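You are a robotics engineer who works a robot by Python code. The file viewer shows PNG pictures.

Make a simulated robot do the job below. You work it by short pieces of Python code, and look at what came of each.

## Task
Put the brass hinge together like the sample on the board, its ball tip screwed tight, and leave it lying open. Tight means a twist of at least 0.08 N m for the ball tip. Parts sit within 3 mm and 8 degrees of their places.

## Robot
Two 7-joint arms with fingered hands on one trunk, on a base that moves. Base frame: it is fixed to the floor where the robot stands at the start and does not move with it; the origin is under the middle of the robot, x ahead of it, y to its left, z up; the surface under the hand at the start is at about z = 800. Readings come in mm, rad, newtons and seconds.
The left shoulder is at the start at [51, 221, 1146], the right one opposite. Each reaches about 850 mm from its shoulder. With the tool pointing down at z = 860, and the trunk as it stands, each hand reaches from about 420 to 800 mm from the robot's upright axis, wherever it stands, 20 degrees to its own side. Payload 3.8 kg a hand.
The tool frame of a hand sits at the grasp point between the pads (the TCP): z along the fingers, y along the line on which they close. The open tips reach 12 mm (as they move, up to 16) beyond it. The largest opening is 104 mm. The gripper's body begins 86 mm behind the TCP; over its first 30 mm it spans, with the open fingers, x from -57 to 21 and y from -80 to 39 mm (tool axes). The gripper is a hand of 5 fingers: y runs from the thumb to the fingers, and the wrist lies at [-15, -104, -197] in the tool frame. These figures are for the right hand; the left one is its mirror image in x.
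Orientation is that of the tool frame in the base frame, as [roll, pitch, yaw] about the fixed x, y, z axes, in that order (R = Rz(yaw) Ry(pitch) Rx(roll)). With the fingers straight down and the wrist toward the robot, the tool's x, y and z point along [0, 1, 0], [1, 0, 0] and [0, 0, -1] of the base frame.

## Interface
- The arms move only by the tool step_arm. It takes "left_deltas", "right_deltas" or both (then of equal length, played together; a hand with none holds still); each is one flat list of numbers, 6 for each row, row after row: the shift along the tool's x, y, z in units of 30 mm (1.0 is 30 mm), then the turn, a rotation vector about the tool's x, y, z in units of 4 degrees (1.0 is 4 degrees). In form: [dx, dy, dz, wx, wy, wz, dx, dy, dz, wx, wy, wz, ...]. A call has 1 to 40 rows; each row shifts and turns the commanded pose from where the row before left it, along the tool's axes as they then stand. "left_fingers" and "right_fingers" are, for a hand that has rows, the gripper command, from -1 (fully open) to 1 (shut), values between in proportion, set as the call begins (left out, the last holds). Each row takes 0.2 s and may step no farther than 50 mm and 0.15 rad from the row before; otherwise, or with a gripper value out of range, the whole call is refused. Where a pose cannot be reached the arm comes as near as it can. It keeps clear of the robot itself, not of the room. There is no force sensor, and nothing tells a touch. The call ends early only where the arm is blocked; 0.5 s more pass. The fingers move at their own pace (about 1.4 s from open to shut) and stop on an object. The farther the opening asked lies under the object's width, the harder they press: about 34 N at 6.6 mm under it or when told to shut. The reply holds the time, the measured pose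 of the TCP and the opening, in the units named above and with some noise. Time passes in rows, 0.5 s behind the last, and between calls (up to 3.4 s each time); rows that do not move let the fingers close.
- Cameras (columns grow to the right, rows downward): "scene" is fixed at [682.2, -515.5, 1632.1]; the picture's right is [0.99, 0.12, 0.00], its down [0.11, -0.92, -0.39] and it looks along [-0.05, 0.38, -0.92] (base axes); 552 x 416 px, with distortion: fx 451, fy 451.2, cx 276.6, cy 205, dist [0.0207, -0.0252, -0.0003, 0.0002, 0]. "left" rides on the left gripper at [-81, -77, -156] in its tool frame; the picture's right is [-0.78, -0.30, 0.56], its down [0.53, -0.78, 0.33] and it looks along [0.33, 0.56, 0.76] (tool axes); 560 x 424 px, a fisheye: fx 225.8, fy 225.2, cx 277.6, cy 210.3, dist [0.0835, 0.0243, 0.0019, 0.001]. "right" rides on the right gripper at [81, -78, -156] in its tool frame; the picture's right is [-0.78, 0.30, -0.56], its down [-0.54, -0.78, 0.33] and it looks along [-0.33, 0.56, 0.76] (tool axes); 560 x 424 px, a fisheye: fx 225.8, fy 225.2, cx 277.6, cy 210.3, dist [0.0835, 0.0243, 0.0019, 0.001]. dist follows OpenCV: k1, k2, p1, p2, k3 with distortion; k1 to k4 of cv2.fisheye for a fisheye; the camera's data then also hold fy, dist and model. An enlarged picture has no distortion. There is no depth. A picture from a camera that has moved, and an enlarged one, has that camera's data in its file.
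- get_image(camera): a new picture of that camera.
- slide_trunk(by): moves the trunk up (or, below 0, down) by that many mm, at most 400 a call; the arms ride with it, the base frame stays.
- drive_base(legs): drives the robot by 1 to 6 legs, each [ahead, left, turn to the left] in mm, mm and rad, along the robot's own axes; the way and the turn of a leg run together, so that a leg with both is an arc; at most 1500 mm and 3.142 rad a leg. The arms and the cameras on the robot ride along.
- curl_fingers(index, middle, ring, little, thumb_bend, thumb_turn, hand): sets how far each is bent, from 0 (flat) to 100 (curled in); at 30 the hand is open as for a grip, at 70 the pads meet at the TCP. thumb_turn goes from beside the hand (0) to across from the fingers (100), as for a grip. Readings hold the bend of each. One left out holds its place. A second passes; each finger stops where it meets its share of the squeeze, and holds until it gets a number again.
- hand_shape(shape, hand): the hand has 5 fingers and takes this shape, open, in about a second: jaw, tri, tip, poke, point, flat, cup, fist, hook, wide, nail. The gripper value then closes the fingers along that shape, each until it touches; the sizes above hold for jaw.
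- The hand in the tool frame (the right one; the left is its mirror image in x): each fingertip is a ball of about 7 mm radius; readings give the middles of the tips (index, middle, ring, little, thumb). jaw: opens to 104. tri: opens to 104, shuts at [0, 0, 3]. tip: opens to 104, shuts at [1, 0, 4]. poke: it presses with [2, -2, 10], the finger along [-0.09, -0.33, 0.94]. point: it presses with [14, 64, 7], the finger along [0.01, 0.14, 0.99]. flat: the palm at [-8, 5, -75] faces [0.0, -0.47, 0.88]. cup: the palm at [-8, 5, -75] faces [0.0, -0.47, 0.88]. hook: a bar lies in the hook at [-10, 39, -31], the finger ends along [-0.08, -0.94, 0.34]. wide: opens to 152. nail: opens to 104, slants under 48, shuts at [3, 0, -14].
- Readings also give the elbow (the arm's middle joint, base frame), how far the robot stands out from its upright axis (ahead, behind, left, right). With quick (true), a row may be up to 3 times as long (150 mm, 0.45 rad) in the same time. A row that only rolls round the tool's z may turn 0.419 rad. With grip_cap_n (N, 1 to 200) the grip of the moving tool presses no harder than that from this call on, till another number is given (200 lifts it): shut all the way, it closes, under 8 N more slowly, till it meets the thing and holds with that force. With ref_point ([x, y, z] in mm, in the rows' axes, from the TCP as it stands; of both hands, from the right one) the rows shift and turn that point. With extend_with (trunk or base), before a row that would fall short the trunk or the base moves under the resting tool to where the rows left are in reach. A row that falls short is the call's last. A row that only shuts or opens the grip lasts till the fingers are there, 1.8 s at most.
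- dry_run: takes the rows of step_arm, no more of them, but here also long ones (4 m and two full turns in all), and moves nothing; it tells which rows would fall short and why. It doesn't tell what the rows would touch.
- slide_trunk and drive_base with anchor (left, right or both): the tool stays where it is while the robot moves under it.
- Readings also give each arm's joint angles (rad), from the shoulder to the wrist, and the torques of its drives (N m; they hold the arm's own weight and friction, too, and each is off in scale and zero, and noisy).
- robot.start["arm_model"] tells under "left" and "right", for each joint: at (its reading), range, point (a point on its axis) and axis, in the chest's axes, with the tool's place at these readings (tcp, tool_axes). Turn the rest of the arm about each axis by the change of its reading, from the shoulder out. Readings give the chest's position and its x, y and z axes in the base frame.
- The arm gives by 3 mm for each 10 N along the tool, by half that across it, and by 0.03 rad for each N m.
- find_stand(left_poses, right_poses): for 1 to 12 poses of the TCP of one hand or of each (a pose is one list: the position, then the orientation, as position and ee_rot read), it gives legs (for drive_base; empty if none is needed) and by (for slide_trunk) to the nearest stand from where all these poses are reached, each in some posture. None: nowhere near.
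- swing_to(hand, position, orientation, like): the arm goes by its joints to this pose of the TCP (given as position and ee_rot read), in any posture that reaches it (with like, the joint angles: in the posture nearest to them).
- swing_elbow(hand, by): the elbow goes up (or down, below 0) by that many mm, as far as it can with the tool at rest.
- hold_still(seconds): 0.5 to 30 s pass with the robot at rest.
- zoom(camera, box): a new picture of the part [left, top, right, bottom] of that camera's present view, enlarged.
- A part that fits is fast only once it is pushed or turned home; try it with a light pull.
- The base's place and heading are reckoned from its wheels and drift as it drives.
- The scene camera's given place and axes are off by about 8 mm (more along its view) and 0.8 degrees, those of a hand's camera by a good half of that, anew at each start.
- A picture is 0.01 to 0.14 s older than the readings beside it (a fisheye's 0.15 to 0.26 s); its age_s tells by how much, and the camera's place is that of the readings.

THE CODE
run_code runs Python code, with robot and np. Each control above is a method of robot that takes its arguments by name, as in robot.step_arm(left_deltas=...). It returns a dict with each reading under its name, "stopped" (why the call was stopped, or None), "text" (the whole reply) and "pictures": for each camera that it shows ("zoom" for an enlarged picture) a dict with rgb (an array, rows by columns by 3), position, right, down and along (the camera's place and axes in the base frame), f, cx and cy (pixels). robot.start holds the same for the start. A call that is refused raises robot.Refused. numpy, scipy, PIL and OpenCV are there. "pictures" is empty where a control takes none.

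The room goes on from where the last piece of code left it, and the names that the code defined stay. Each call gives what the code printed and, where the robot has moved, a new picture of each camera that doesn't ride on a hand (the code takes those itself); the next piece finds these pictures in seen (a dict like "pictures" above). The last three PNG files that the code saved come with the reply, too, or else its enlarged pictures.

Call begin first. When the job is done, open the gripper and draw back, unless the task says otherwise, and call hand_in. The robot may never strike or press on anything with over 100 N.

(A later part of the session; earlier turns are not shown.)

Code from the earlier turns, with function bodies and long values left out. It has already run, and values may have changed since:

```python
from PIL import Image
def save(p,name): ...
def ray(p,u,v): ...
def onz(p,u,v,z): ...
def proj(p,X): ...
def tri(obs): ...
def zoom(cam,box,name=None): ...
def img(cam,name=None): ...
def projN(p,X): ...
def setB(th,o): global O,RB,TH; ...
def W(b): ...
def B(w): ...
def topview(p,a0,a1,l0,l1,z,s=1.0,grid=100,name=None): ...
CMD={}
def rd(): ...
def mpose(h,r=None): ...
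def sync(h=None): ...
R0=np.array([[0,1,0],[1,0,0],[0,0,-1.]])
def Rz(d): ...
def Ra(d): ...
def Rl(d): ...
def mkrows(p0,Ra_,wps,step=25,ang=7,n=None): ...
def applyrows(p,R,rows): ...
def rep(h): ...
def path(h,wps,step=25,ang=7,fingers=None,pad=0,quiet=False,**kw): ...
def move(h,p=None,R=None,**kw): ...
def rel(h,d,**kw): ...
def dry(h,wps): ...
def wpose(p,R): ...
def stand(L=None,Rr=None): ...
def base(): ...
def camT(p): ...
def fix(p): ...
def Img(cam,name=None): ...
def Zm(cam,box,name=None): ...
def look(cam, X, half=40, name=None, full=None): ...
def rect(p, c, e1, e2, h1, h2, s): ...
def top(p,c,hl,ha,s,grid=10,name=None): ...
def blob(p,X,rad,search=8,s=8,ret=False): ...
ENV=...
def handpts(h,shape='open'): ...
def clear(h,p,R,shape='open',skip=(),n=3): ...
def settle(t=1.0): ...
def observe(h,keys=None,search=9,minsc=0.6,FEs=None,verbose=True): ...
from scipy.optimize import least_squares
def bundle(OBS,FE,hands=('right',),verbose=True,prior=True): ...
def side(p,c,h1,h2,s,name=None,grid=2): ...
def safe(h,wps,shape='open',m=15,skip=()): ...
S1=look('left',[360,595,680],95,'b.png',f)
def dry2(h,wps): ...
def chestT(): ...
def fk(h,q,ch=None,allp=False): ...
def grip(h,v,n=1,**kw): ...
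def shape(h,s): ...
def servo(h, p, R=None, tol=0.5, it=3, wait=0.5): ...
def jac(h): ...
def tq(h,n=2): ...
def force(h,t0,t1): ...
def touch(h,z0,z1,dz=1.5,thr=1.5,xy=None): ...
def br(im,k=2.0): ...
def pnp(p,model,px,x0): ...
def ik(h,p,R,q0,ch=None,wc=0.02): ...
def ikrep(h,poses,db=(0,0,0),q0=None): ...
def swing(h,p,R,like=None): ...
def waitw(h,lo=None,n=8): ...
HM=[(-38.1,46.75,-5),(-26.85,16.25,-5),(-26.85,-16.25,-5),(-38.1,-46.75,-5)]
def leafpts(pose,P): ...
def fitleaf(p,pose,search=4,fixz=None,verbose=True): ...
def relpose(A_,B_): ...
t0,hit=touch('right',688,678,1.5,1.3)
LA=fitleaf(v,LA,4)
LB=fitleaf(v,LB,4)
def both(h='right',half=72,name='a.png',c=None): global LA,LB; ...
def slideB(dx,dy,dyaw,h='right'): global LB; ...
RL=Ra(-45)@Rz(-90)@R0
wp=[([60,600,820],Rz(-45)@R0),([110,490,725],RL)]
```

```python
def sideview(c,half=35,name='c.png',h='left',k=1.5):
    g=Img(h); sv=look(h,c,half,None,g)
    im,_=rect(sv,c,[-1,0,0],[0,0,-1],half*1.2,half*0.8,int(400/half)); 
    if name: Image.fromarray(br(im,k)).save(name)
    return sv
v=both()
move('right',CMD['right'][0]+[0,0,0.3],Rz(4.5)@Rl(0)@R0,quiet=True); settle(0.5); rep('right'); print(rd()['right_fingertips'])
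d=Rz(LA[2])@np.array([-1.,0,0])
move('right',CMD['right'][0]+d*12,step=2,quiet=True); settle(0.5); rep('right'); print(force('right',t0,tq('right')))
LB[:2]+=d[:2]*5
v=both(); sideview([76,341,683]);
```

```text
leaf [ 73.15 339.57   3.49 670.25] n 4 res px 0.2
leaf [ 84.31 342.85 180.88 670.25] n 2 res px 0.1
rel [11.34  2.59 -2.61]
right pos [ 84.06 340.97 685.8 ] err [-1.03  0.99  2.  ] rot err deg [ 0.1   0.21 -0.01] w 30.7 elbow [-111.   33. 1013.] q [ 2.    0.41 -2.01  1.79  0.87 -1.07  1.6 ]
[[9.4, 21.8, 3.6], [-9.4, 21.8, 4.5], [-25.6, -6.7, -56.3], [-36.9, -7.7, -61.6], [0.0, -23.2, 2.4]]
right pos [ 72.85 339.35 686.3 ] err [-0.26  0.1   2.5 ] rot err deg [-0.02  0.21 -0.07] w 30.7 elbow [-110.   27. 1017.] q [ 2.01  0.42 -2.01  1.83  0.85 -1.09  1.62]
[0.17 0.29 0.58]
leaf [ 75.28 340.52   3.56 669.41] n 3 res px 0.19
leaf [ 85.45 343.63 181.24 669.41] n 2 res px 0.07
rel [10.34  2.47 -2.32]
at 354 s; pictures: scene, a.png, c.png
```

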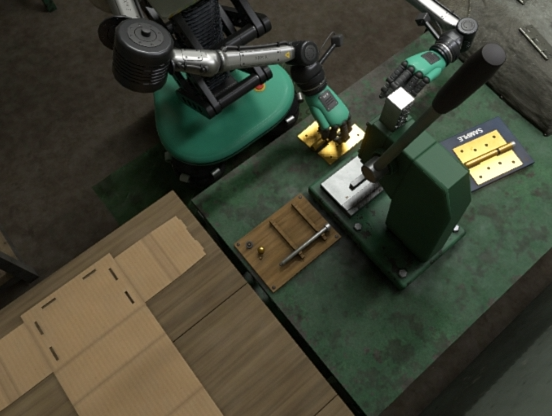

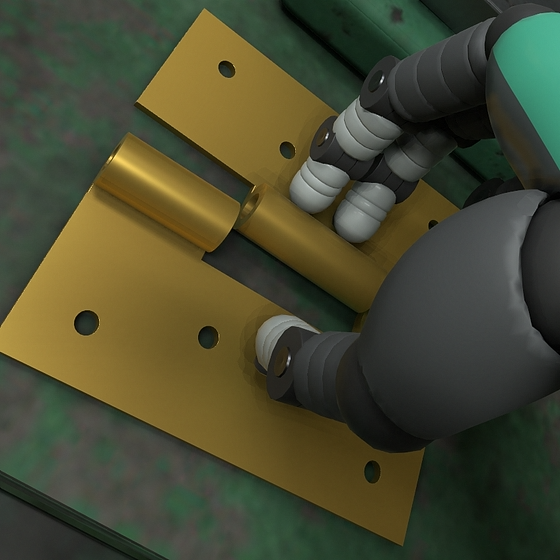

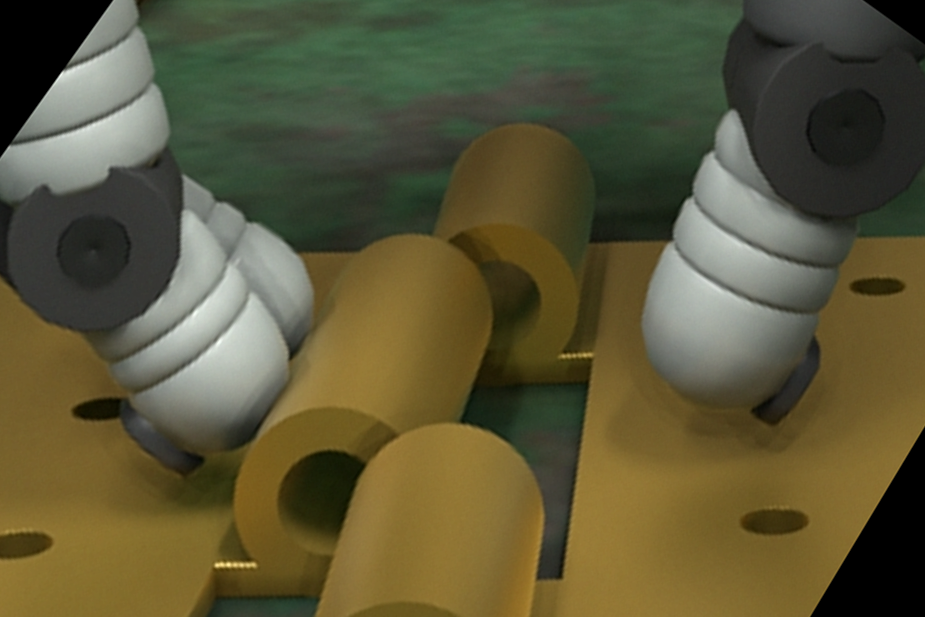

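```python
move('right',CMD['right'][0]+[0,0,-2],quiet=True); settle(0.5); rep('right'); print(force('right',t0,tq('right')))
move('right',CMD['right'][0]+d*5,step=1.5,quiet=True); settle(0.5); rep('right'); print(force('right',t0,tq('right')))
LB[:2]+=d[:2]*5
v=both(); sideview([76,341,683]);
```

```text
right pos [ 74.77 339.66 683.2 ] err [1.66 0.41 1.4 ] rot err deg [0.1  0.16 0.11] w 30.9 elbow [-114.   25. 1012.] q [ 2.    0.42 -2.01  1.83  0.84 -1.09  1.63]
[-0.2   0.33  0.74]
right pos [ 69.95 339.19 684.  ] err [1.83 0.24 2.2 ] rot err deg [-0.01  0.15  0.05] w 31.0 elbow [-115.   22. 1017.] q [ 2.    0.43 -2.01  1.85  0.84 -1.1   1.64]
[0.34 0.14 0.42]
leaf [ 74.08 340.22   3.37 669.41] n 2 res px 0.16
leaf [ 79.31 342.8  182.59 669.41] n 3 res px 0.66
rel [ 5.38  2.27 -0.78]
at 359 s; pictures: scene, a.png, c.png
```

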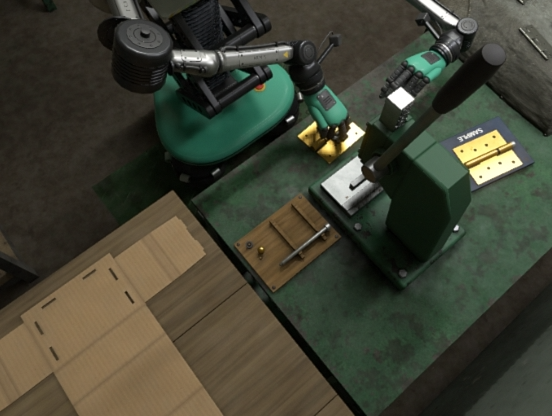

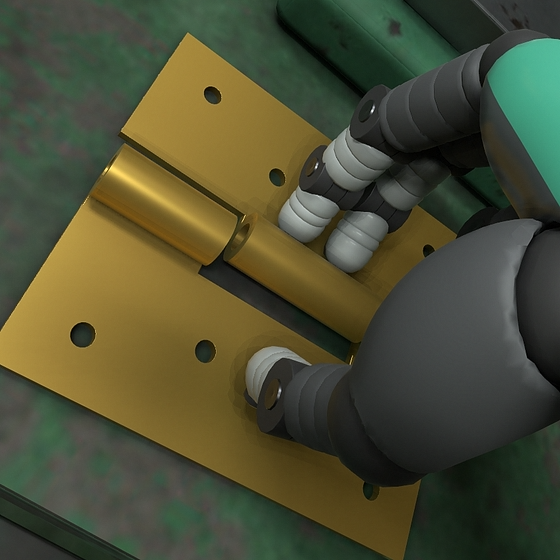

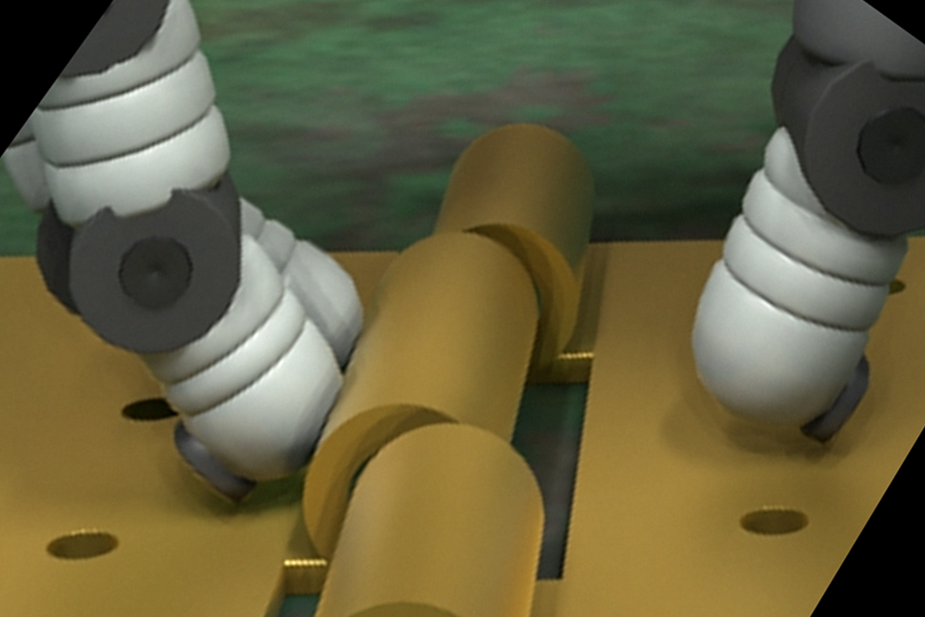

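```python
move('right',CMD['right'][0]+d*3+[0,-0.8,0],Rz(0.6)@CMD['right'][1],step=1,quiet=True); settle(0.5); rep('right')
LB[:2]+=d[:2]*3
v=both(); sideview([76,341,683]);
```

```text
right pos [ 66.32 338.06 683.6 ] err [1.19 0.09 1.8 ] rot err deg [-0.08  0.2  -0.15] w 30.9 elbow [-117.   22. 1012.] q [ 2.    0.44 -2.01  1.86  0.83 -1.1   1.64]
leaf [ 75.12 339.18   3.39 669.41] n 2 res px 0.47
leaf [ 76.94 340.98 183.85 669.41] n 2 res px 0.35
rel [1.93 1.68 0.46]
at 360 s; pictures: scene, a.png, c.png
```

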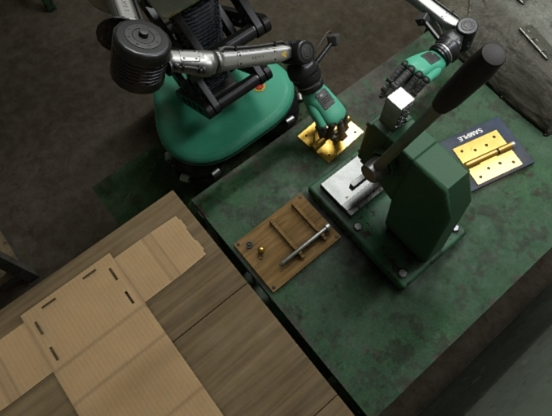

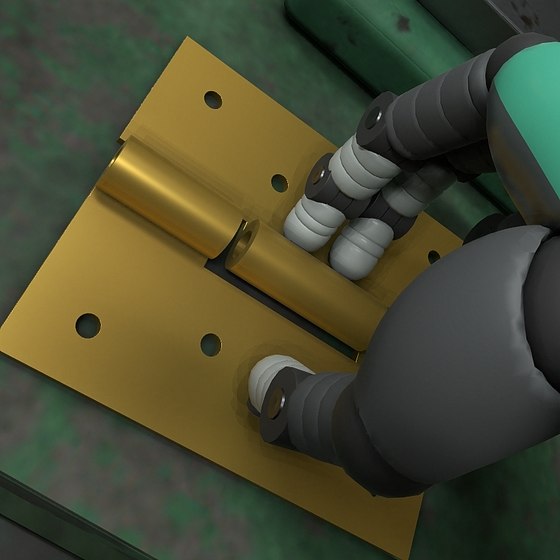

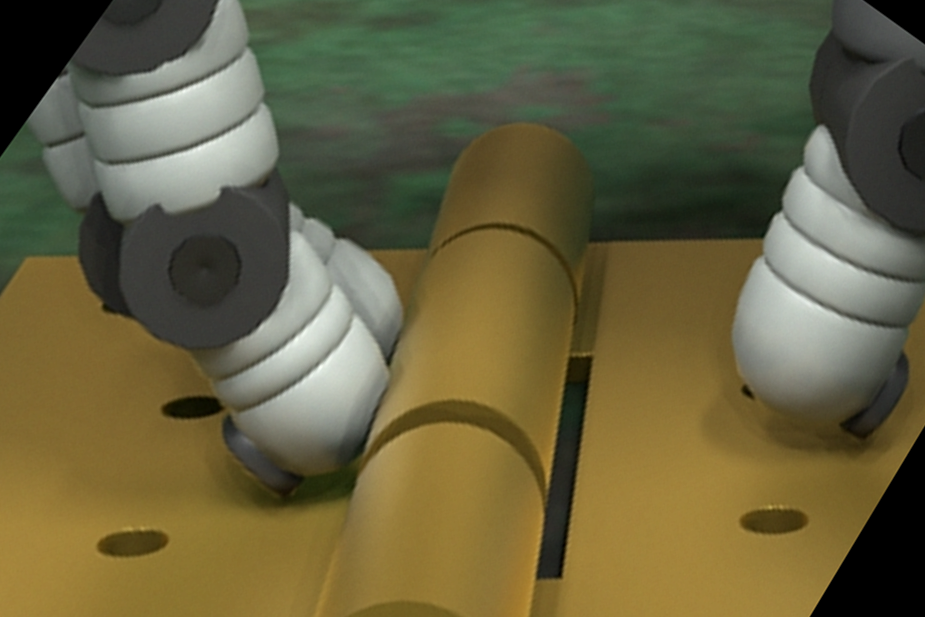

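```python
S1f=fix(S1)
PA=[(339.5,636),(342.7,603.7),(334.6,572.5),(316.3,546)]; PB=[(390.3,526.7),(387.2,558.8),(395.3,590),(413.5,616.5)]
def fitpts(p,P,z,pose):
    px=[proj(p,blob(p,[a,l_,z],3.8,3)[0]) for a,l_ in P]
    s=least_squares(lambda x:(projN(p,leafpts(x,HM))-np.array(px)).ravel(),pose); print(s.x,np.abs(s.fun).max()); return s.x,px
sa,pa=fitpts(S1f,PA,680,[365,582,-14,680]); sb,pb=fitpts(S1f,PB,680,[365,582,166,680])
s=least_squares(lambda x:np.r_[(projN(S1f,leafpts([*x[:3],x[6]],HM))-np.array(pa)).ravel(),(projN(S1f,leafpts([*x[3:6],x[6]],HM))-np.array(pb)).ravel()],np.r_[sa[:3],sb[:3],sa[3]])
print(s.x,relpose(s.x[:3],s.x[3:6]))
g=Img('left'); z1=look('left',[72,360,680],16,None,g); z2=look('left',[75,312,680],16,None,g)
Image.fromarray(br(np.hstack([z1['rgb'],z2['rgb']]),1.5)).save('a.png')
```

```text
[365.97 581.68 -14.52 678.09] 0.13606295971806048
[367.1  581.39 165.52 677.74] 0.12905410544874485
[366.07 581.71 -14.51 366.94 581.38 165.5  677.92] [ 0.92 -0.1   0.01]
at 360 s; pictures: a.png
```

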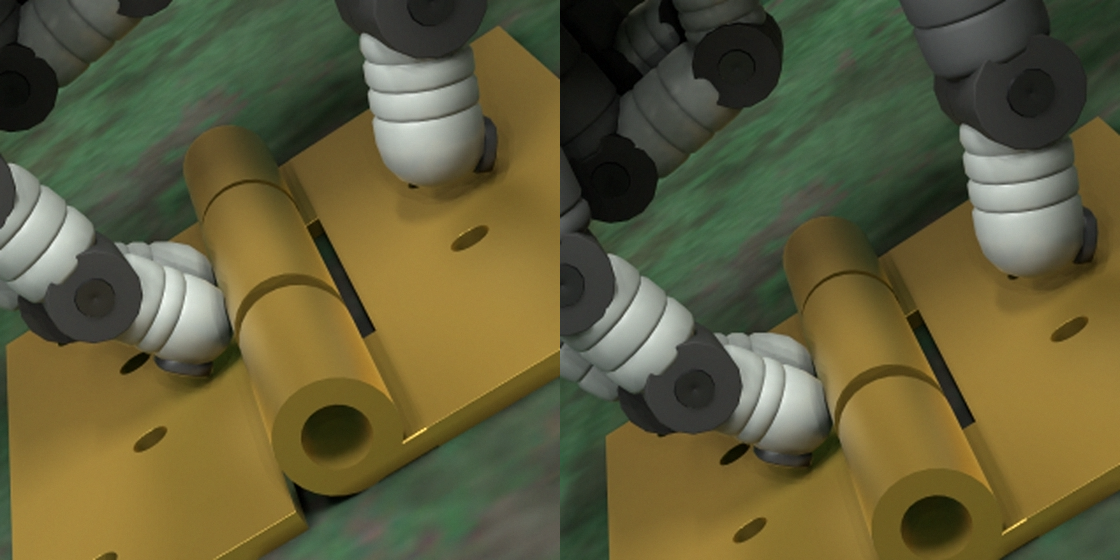

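```python
HM=[(-38.56,46.75,-5),(-27.31,16.25,-5),(-27.31,-16.25,-5),(-38.56,-46.75,-5)]
LA[:2]+=(Rz(LA[2])@[0.46,0,0])[:2]; LB[:2]+=(Rz(LB[2])@[0.46,0,0])[:2]
rel('right',[3,0,2],step=1.5,quiet=True)
move('right',CMD['right'][0]+[4,1,3],Rz(3.5)@Rl(7)@R0,step=2); 
v=both()
t0,hit=touch('right',CMD['right'][0][2],678,1.2,2.0)
sideview([76,341,683]); v=both()
```

```text
right pos [ 71.65 339.44 689.  ] err [-0.48  0.48  2.2 ] rot err deg [-0.12  0.13 -0.1 ] w 30.8 elbow [-109.   34. 1018.] q [ 2.03  0.4  -1.99  1.76  1.05 -1.09  1.5 ]
leaf [ 75.54 339.33   3.58 671.1 ] n 3 res px 0.34
leaf [ 75.45 340.82 184.11 671.1 ] n 2 res px 0.25
rel [0.   1.49 0.53]
cmd 685.6 meas [ 73.18 337.86 687.3 ] F [-0.1 -0.2  0.2]
cmd 684.4 meas [ 72.99 338.92 686.7 ] F [-0.2 -0.1  0.4]
cmd 683.2 meas [ 71.72 339.09 685.3 ] F [-0.2 -0.2  0.7]
cmd 682.0 meas [ 72.86 339.49 685.7 ] F [0.3 0.7 2.9]
leaf [ 74.01 339.09   3.43 671.1 ] n 2 res px 0.39
leaf [ 74.   340.66 183.82 671.1 ] n 2 res px 0.24
rel [0.08 1.56 0.38]
at 370 s; pictures: scene, c.png, a.png
```

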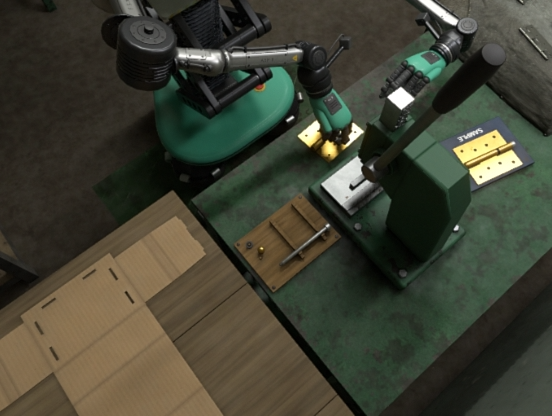

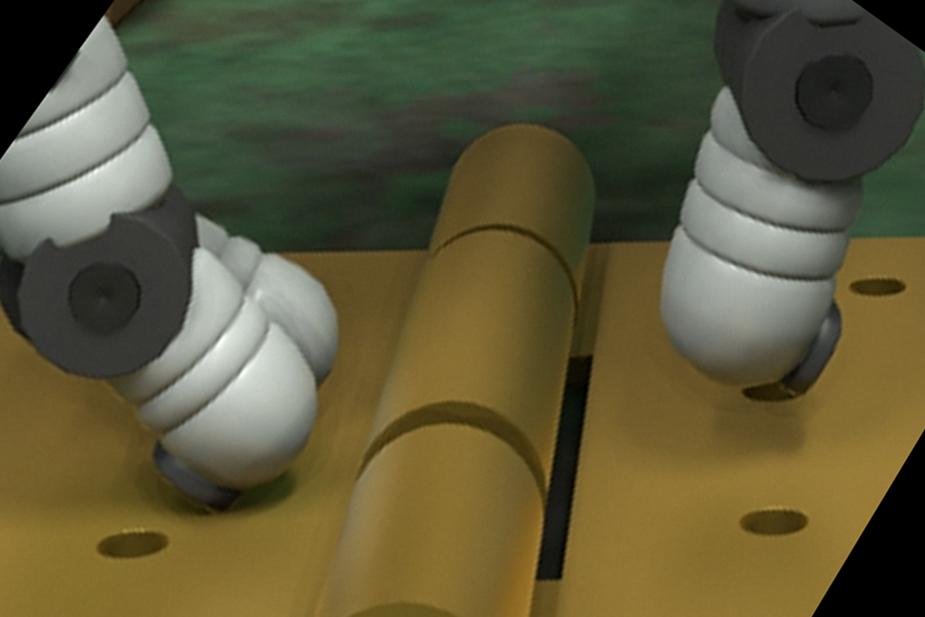

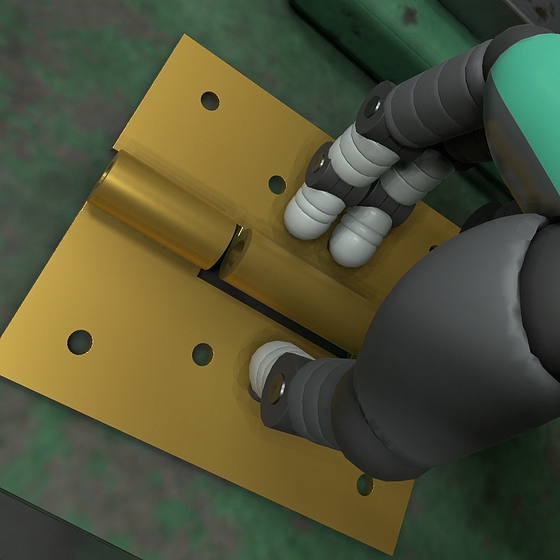

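```python
e=Rz(LA[2])@np.array([0,-1.,0])
move('right',CMD['right'][0]+e*3,step=0.7,quiet=True); settle(0.5); rep('right'); print(force('right',t0,tq('right')))
sideview([76,341,683]); v=both()
```

```text
right pos [ 72.14 335.19 684.9 ] err [-0.17 -0.78  2.9 ] rot err deg [ 0.13 -0.26 -0.15] w 30.8 elbow [-112.   29. 1020.] q [ 2.02  0.41 -1.99  1.76  1.03 -1.08  1.51]
[-0.32  0.82  4.1 ]
leaf [ 74.99 339.11   3.89 669.41] n 3 res px 0.51
leaf [ 74.94 340.5  184.02 669.41] n 3 res px 0.97
rel [0.05 1.39 0.13]
at 372 s; pictures: scene, c.png, a.png
```

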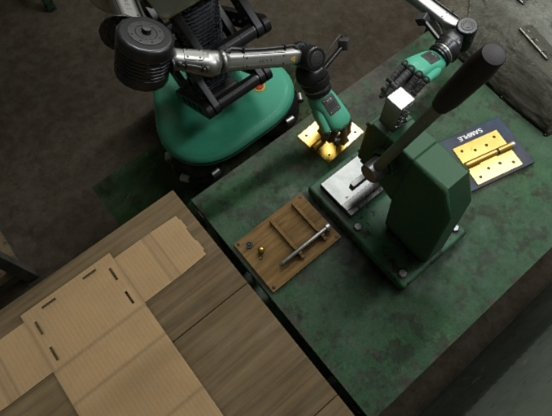

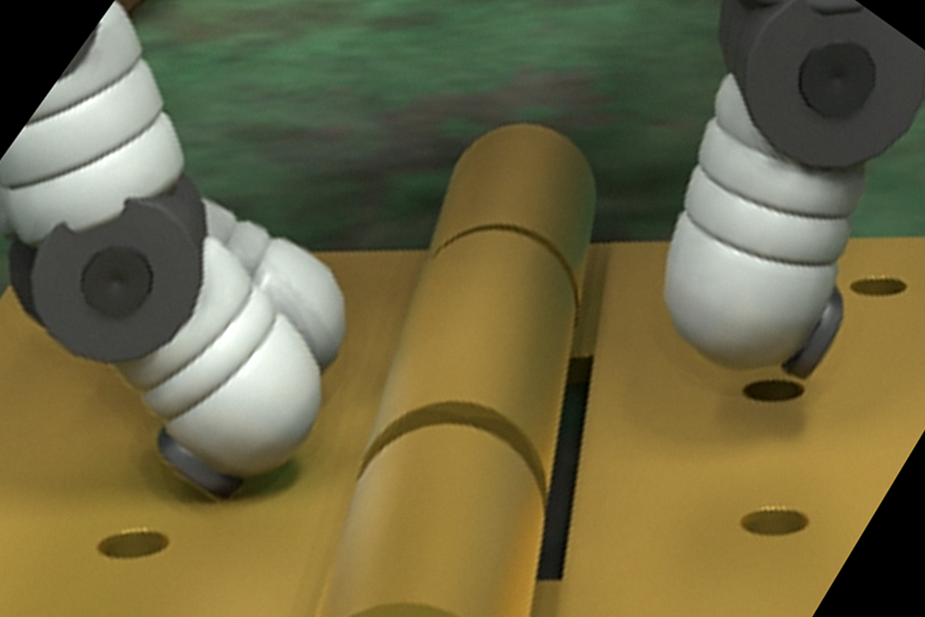

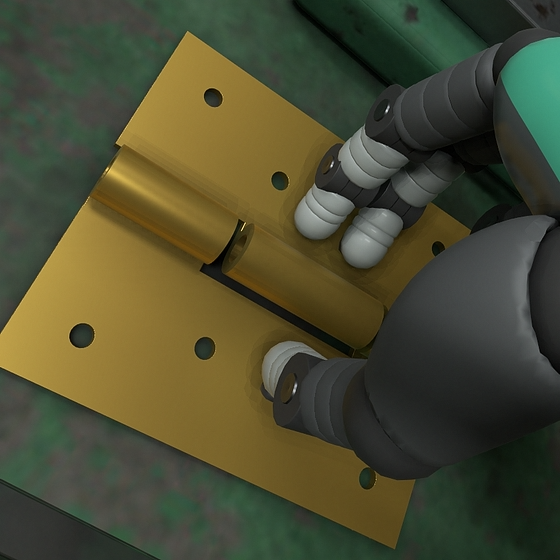

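```python
rel('right',[0,0,25],step=6,quiet=True)
move('right',CMD['right'][0]+[0,-40,30],quiet=True); settle(1)
v=both(half=80); print(LA,LB)
shape('right','tip'); grip('right',0.42); waitw('right')
Rk=Rz(LA[2])@Rl(10)@R0
ti=np.array(rd()['right_fingertips'][0])
tgt=leafpts(LA,[(19,75,0)])[0]; tgt[2]=0
p_=tgt-Rk@ti; print(p_)
wp=[([p_[0],p_[1],730],Rk),([p_[0],p_[1],695],Rk)]
print(np.linalg.norm(CMD['left'][0]-wp[1][0]))
```

```text
leaf [ 74.31 342.06   3.52 669.84] n 4 res px 0.11
leaf [ 74.56 343.65 183.67 669.84] n 4 res px 0.08
rel [0.35 1.57 0.15]
[ 74.31 342.06   3.52 669.84] [ 74.56 343.65 183.67 669.84]
tip None w 100.9 [31.0, 91.0, 95.0, 96.0, 31.0, 97.0] [[0.5, 56.5, 3.2], [-8.9, -2.9, -44.3], [-25.6, -6.7, -56.3], [-36.9, -7.7, -61.6], [0.2, -58.9, 2.1]]
grip 0.42 w 28.5 bend [61.0, 94.0, 96.0, 97.0, 59.0, 100.0] tips [[0.4, 17.9, 3.9], [-9.0, -4.1, -48.3], [-25.6, -6.7, -56.3], [-35.9, -7.6, -61.4], [-0.2, -19.7, 2.7]]
width 28.6 [[-0.1, 21.6, 3.6], [-9.4, -3.3, -47.1], [-25.0, -7.2, -54.6], [-35.9, -7.6, -61.4], [0.6, -23.0, 3.4]]
[ 68.05 416.92   7.3 ]
89.44817193335459
at 380 s; pictures: scene, a.png
```

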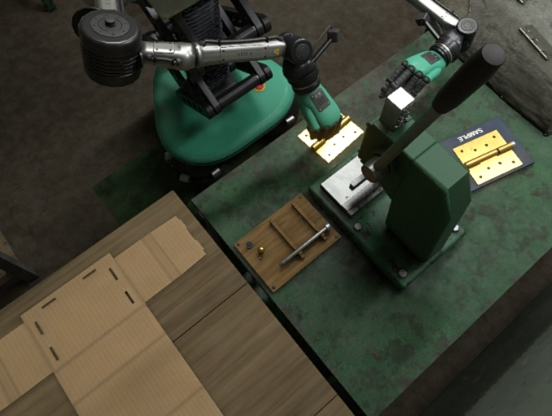

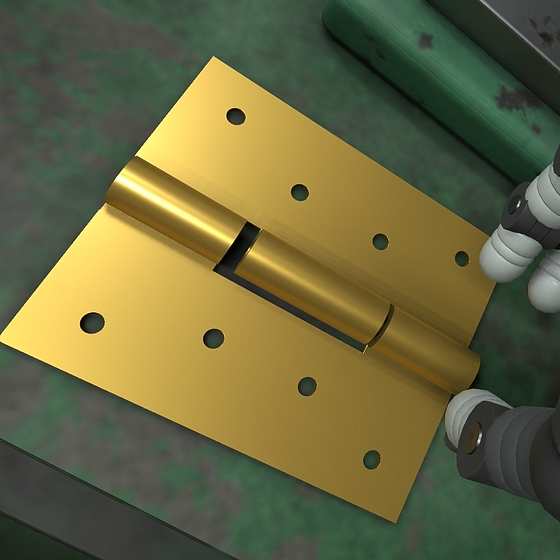

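```python
wpl=[([115,545,775],RL)]; safe('left',wpl,shape='c'); path('left',wpl)
safe('right',wp,shape='c',m=5)
if dry2('right',wp):
    path('right',wp,step=15); settle(1)
    f=Img('right'); v=look('right',[85,395,672],50,'a.png',f)
    a=fitleaf(v,LA,5); 
    g=Img('left'); sv=look('left',[88,408,678],30,None,g); Image.fromarray(br(sv['rgb'],1.5)).save('c.png')
```

```text
clearance (31, 'wrist', 'bag', [111.0, 497.0, 731.0])
left pos [116.92 545.65 775.5 ] err [1.92 0.65 0.5 ] rot err deg [ 0.22 -0.06  0.01] w 24.3 elbow [-195.  715.  836.] q [ 1.08  0.58 -0.32  0.99  2.08 -1.66 -1.49]
clearance (13, 'i', 'bench', [68.0, 417.0, 695.0])
7 rows: every row is in reach
right pos [ 68.18 416.17 697.8 ] err [ 0.12 -0.74  2.8 ] rot err deg [-0.17 -0.01 -0.18] w 28.6 elbow [ -98.  103. 1015.] q [ 2.    0.16 -1.93  1.55  1.18 -1.15  1.48]
too few holes 0
at 385 s; pictures: scene, a.png, c.png
```

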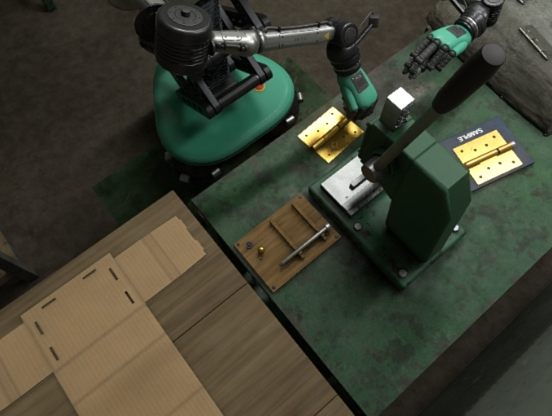

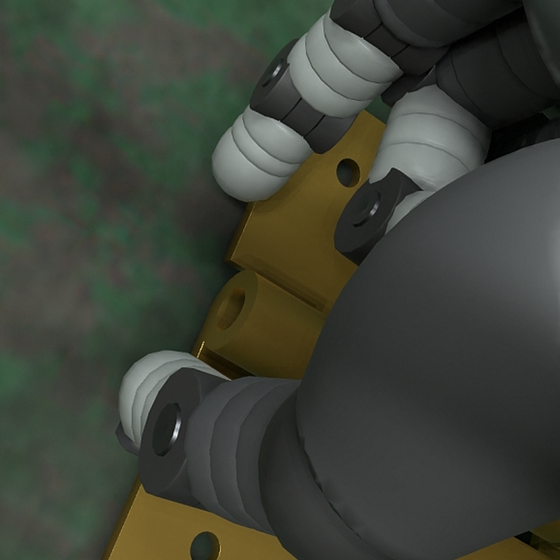

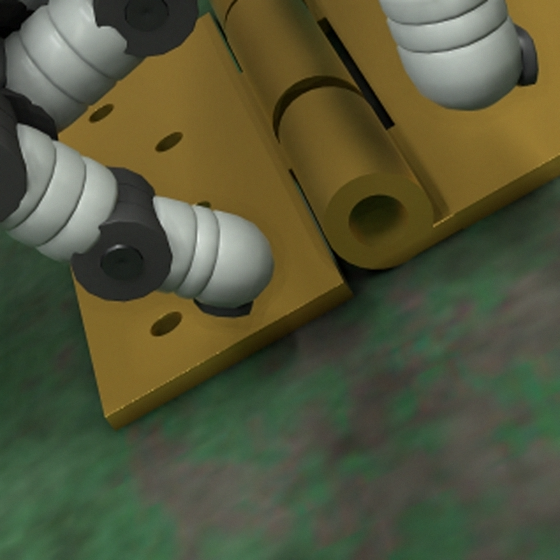

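```python
t0,hit=touch('right',686,676,1.3,1.2)
def lfit(name=None,half=75):
    g=Img('left'); sv=look('left',[LA[0],LA[1]+10,670],half,None,g)
    a=fitleaf(sv,LA,6,verbose=False); b=fitleaf(sv,LB,6,verbose=False)
    if name: top(sv,[LA[0],LA[1]+30,670],50,40,9,10,name)
    return sv,a,b
ims=[]
for i in range(3):
    if i: move('right',CMD['right'][0]+e*2.5,step=0.8,quiet=True); settle(0.5); print(mpose('right')[0],force('right',t0,tq('right')))
    g=Img('left'); sv=look('left',[88,405,675],24,None,g); ims.append(br(sv['rgb'],1.5))
Image.fromarray(np.hstack(ims)).save('c.png')
f=Img('right'); v=look('right',[85,405,672],30,'a.png',f)
```

```text
cmd 684.7 meas [ 68.27 417.51 686.6 ] F [ 0.2 -0.1 -0.3]
cmd 683.4 meas [ 69.12 417.64 685.3 ] F [ 0.1  0.  -0.2]
cmd 682.1 meas [ 69.03 416.16 684.2 ] F [-0.3 -0.3  1.1]
cmd 680.8 meas [ 68.92 418.   683.1 ] F [ 0.9 -0.7  2.5]
[ 68.88 416.16 684.  ] [-0.01  0.94  3.6 ]
[ 69.05 413.68 684.4 ] [0.27 0.98 3.35]
at 398 s; pictures: scene, c.png, a.png
```

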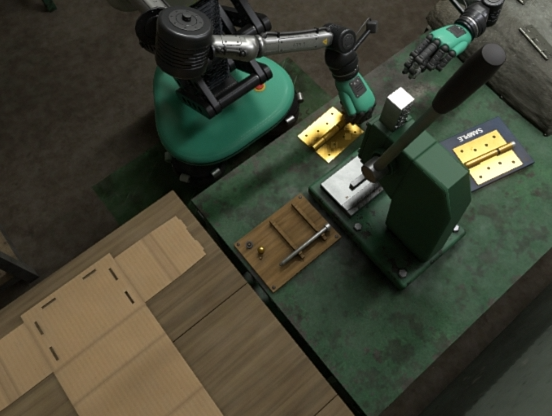

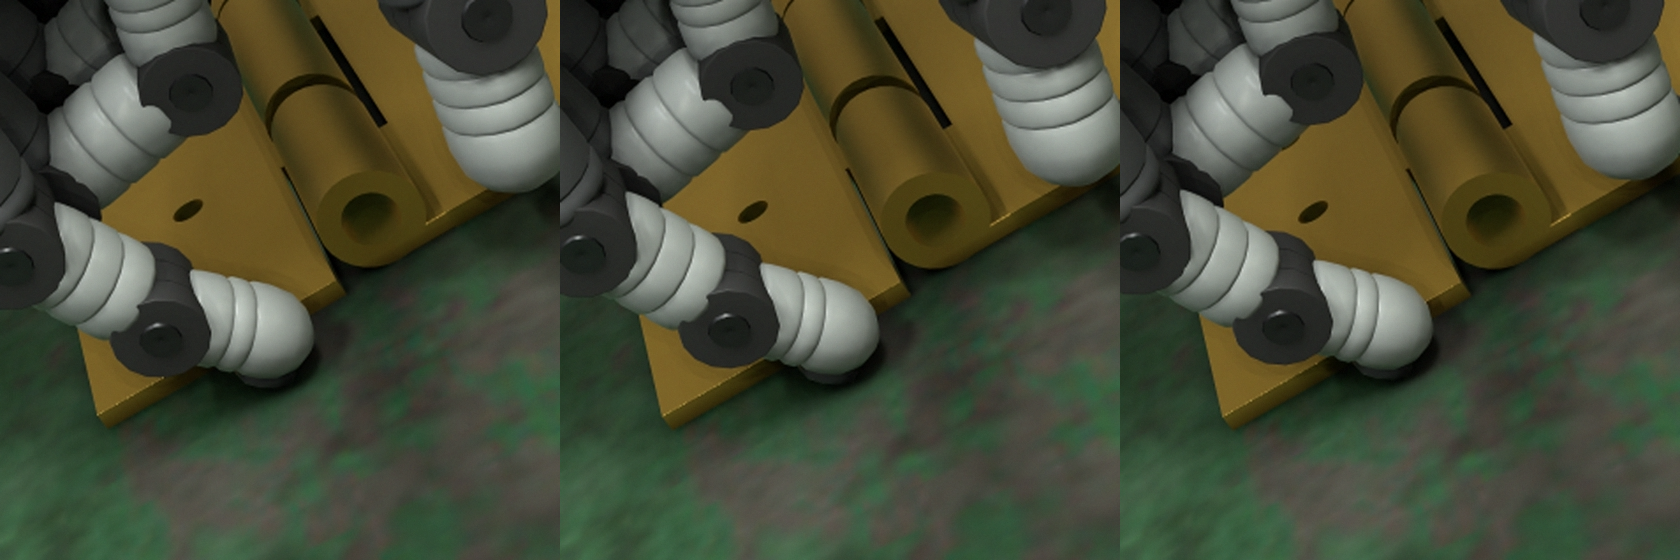

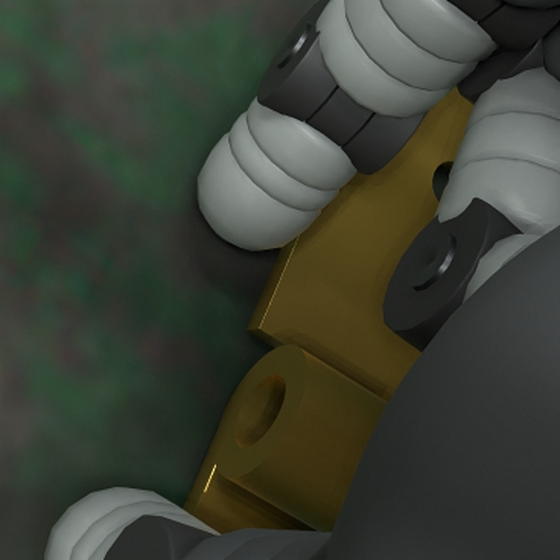

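```python
ims=[]
def endview():
    f=Img('right'); v=look('right',[75,405,671],26,None,f)
    c=leafpts(LA,[(0,63.5,-5)])[0]; Ry=Rz(LA[2])
    im,_=rect(v,c,Ry@[0,-1,0],Ry@[-1,0,0],10,24,14); return br(im,1.8)
ims.append(endview())
for i in range(2):
    move('right',CMD['right'][0]+e*2.0,step=0.7,quiet=True); settle(0.5); print(mpose('right')[0],force('right',t0,tq('right')))
    ims.append(endview())
Image.fromarray(np.hstack(ims)).save('c.png')
```

```text
[ 69.27 410.71 684.4 ] [0.35 0.79 2.75]
[ 69.65 408.29 683.7 ] [0.49 1.84 3.2 ]
at 403 s; pictures: scene, c.png
```

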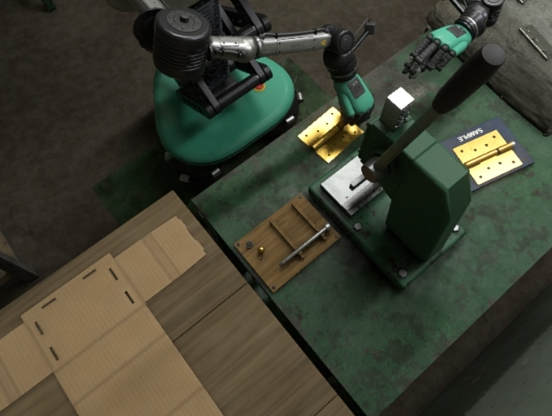

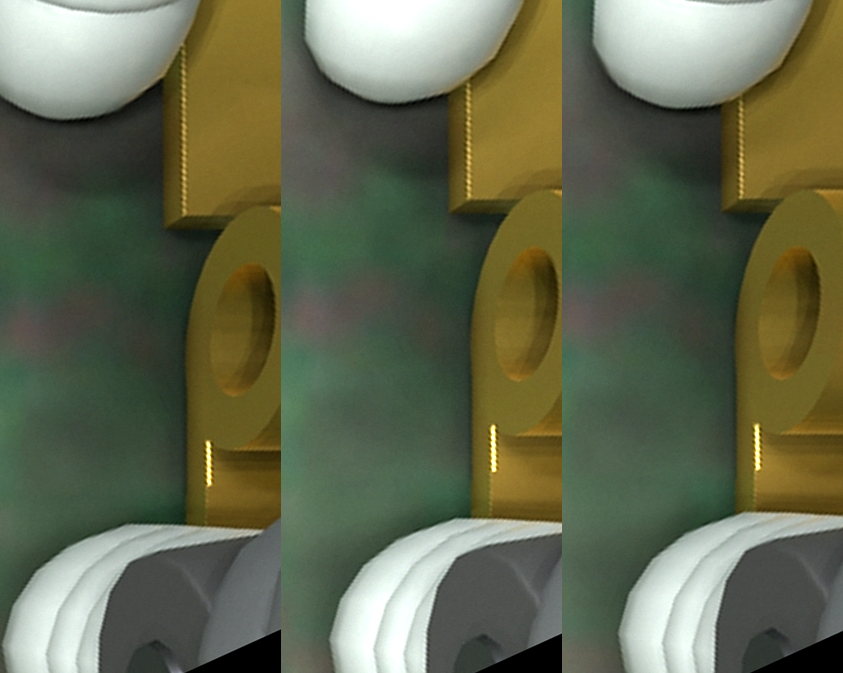

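```python
ims=[]
for i in range(2):
    move('right',CMD['right'][0]+e*1.0,step=0.5,quiet=True); settle(0.5); print(mpose('right')[0],force('right',t0,tq('right')))
    ims.append(endview())
Image.fromarray(np.hstack(ims)).save('c.png')
```

```text
[ 69.96 405.81 683.7 ] [0.52 1.25 2.51]
[ 70.91 407.42 684.1 ] [0.14 2.08 2.85]
at 407 s; pictures: scene, c.png
```

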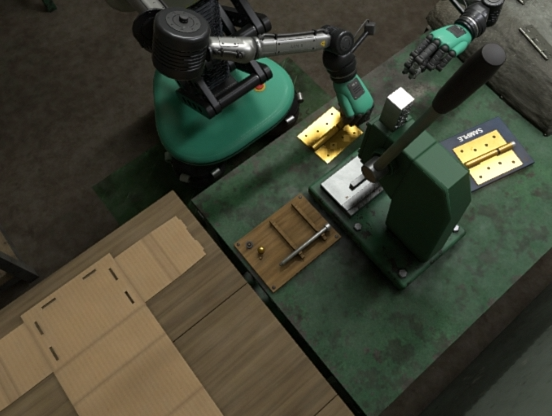

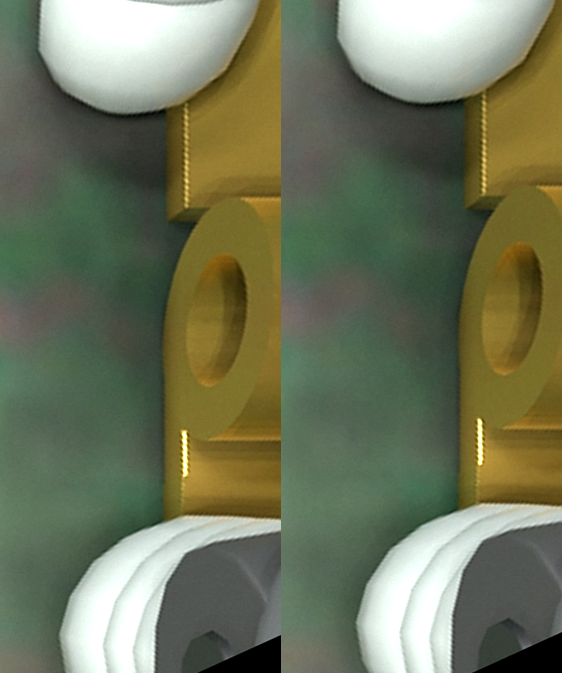

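```python
move('right',CMD['right'][0]-e*4+[0,0,2],step=1.5,quiet=True); rel('right',[0,0,30],step=8,quiet=True)
move('right',[75,290,730],Rz(3.5)@R0); settle(1)
v=both(half=80)
f=Img('right'); sl=look('right',leafpts(LA,[(0,24,4)])[0],14,'b.png',f); print(f['position'])
c=leafpts(LA,[(0,0,-5)])[0]; Ry=Rz(LA[2]); im,_=rect(v,c,Ry@[0,-1,0],Ry@[-1,0,0],70,25,9); Image.fromarray(im).save('c.png')
```

```text
right pos [ 75.35 288.87 732.6 ] err [ 0.35 -1.13  2.6 ] rot err deg [ 0.06 -0.09  0.02] w 28.7 elbow [-138.  -21. 1044.] q [ 2.14  0.6  -2.02  1.97  0.94 -1.09  1.54]
leaf [ 73.15 339.27   3.31 670.2 ] n 4 res px 0.13
leaf [ 73.23 338.95 183.38 670.2 ] n 4 res px 0.19
rel [ 0.06 -0.33  0.07]
[ -7.39 361.91 889.26]
at 412 s; pictures: scene, a.png, b.png, c.png
```

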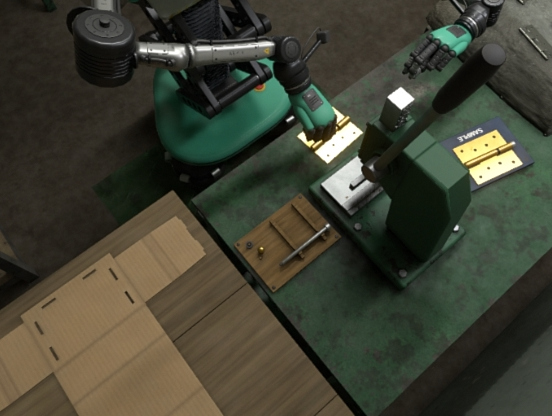

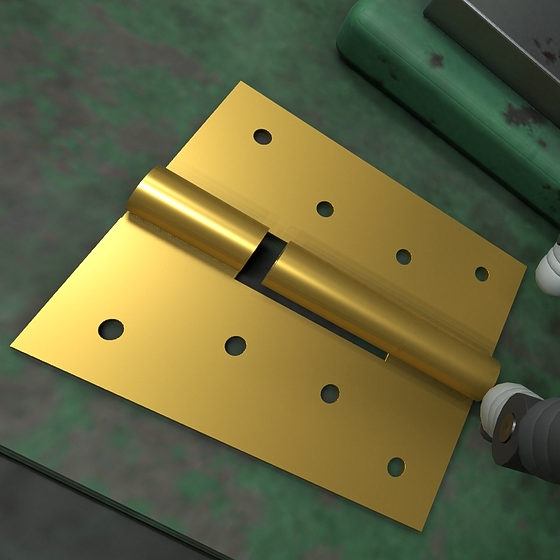

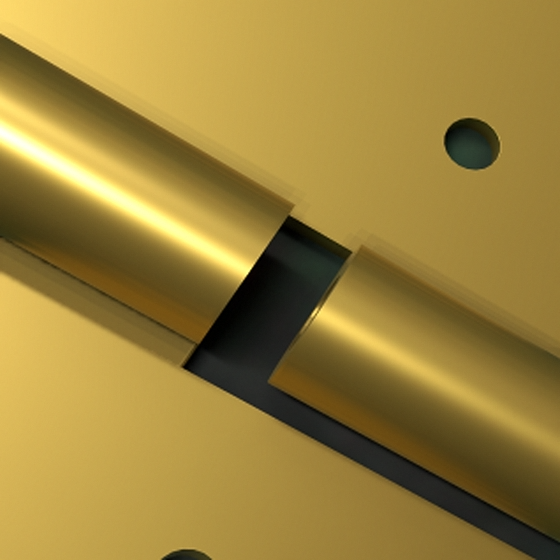

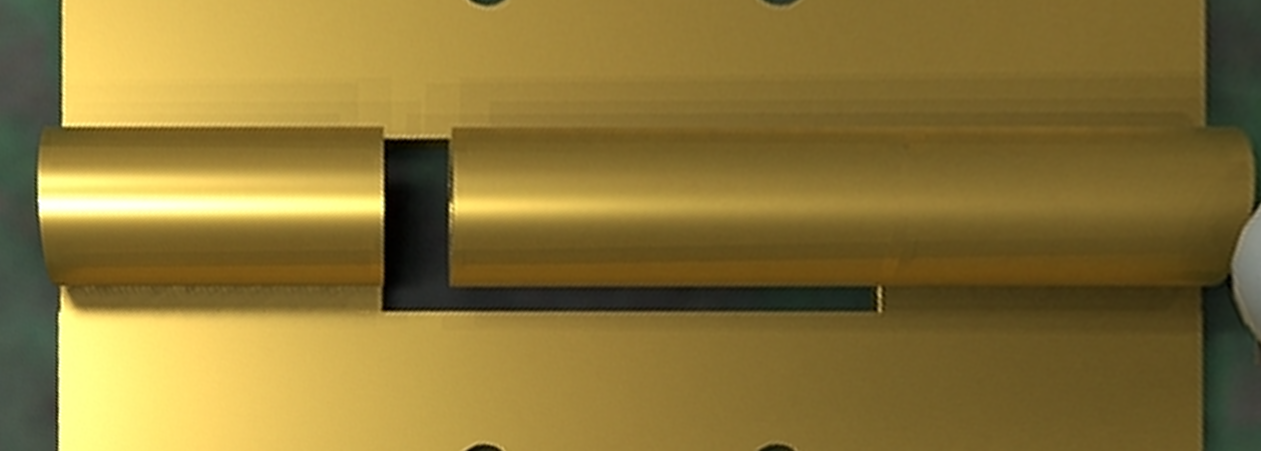

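```python
wpl=[([60,640,850],Rz(-30)@R0)]; safe('left',wpl,shape='c'); path('left',wpl)
ENV['tray']=([145,-18,660],[290,180,676]); ENV['wood']=([15,-1200,765],[700,-50,803])
Rw=Rz(-78)@R0
wp=[([80,150,760],R0),([120,60,760],Rz(-45)@R0),([165,25,740],Rw),([172,8,710],Rw)]
safe('right',wp,shape='c',m=0); print(clear('right',[172,8,668],Rw,'c',('tray','bench')))
dry2('right',wp+[([172,8,667],Rw)])
```

```text
clearance (68, 'wrist', 'bag', [111.0, 551.0, 780.0])
left pos [ 61.03 640.5  849.7 ] err [ 1.03  0.5  -0.3 ] rot err deg [-0.08 -0.26  0.11] w 24.3 elbow [-301.  840.  936.] q [ 0.99  1.26 -0.38  1.97  1.44 -1.28  0.02]
clearance (-5, 'f2', 'wood', [172.0, 8.0, 710.0])
Traceback (most recent call last):
  File "code86", line 6, in <module>
    safe('right',wp,shape='c',m=0); print(clear('right',[172,8,668],Rw,'c',('tray','bench')))
    ~~~~^^^^^^^^^^^^^^^^^^^^^^^^^^
  File "code20", line 16, in safe
    print('clearance',worst); assert worst[0]>=m, 'too close'
                                     ^^^^^^^^^^^
AssertionError: too close
at 414 s; pictures: scene
```

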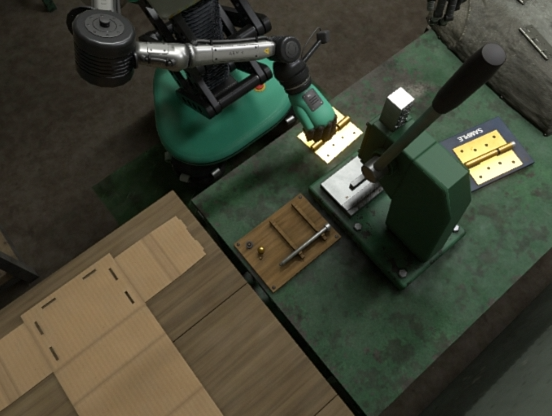

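```python
Rw=Rz(-85)@R0
wp=[([80,150,760],R0),([110,80,750],Rz(-50)@R0),([160,50,725],Rw),([172,40,700],Rw)]
safe('right',wp,shape='c',m=8)
if dry2('right',wp+[([172,8,690],Rw),([172,8,665],Rw)]):
    path('right',wp[:1]); shape('right','nail'); grip('right',0.42); waitw('right')
    path('right',wp[1:],step=18); settle(1.5); rep('right')
    observe('right')
    f=Img('right','b.png'); v=look('right',[180,15,680],32,'a.png',f); top(v,[180,12,680],25,30,12,5,'c.png'); print(rd()['right_fingertips'])
```

```text
clearance (14, 'i', 'tray', [172.0, 40.0, 700.0])
26 rows: every row is in reach
right pos [ 79.89 149.74 762.5 ] err [-0.11 -0.26  2.5 ] rot err deg [ 0.   -0.21  0.19] w 28.7 elbow [-226. -116. 1046.] q [ 2.3   1.03 -2.11  2.09  1.   -1.01  1.26]
nail None w 93.8 [32.0, 93.0, 95.0, 96.0, 33.0, 97.0] [[0.1, 56.0, 2.5], [-9.0, -2.5, -47.7], [-25.0, -7.2, -54.6], [-35.9, -7.6, -61.4], [0.1, -57.7, 1.6]]
grip 0.42 w 30.5 bend [70.0, 93.0, 95.0, 96.0, 50.0, 100.0] tips [[2.1, 22.0, -13.3], [-8.4, -3.8, -46.8], [-25.0, -7.2, -54.6], [-35.5, -8.4, -61.1], [2.5, -23.1, -15.1]]
width 30.2 [[2.1, 22.0, -13.3], [-8.4, -3.8, -46.8], [-25.0, -7.2, -54.6], [-35.5, -8.4, -61.1], [2.5, -23.1, -15.1]]
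right pos [172.06  39.98 702.3 ] err [ 0.06 -0.02  2.3 ] rot err deg [-0.14 -0.07  0.05] w 30.2 elbow [-126.   -4. 1007.] q [ 1.98  0.54 -2.02  1.19  1.24 -1.57  2.18]
right pos [172.27  39.62 702.5 ] err [ 0.27 -0.38  2.5 ] rot err deg [-0.25 -0.19  0.05] w 30.2 elbow [-127.   -3. 1006.] q [ 1.99  0.54 -2.02  1.2   1.24 -1.57  2.18]
[('sB', [-3.0, -3.1], 0.9), ('sD', [-3.5, -5.4], 0.97)]
[[2.1, 22.0, -13.3], [-8.4, -3.8, -46.8], [-25.0, -7.2, -54.6], [-35.5, -8.4, -61.1], [2.5, -23.1, -15.1]]
at 425 s; pictures: scene, b.png, a.png, c.png
```

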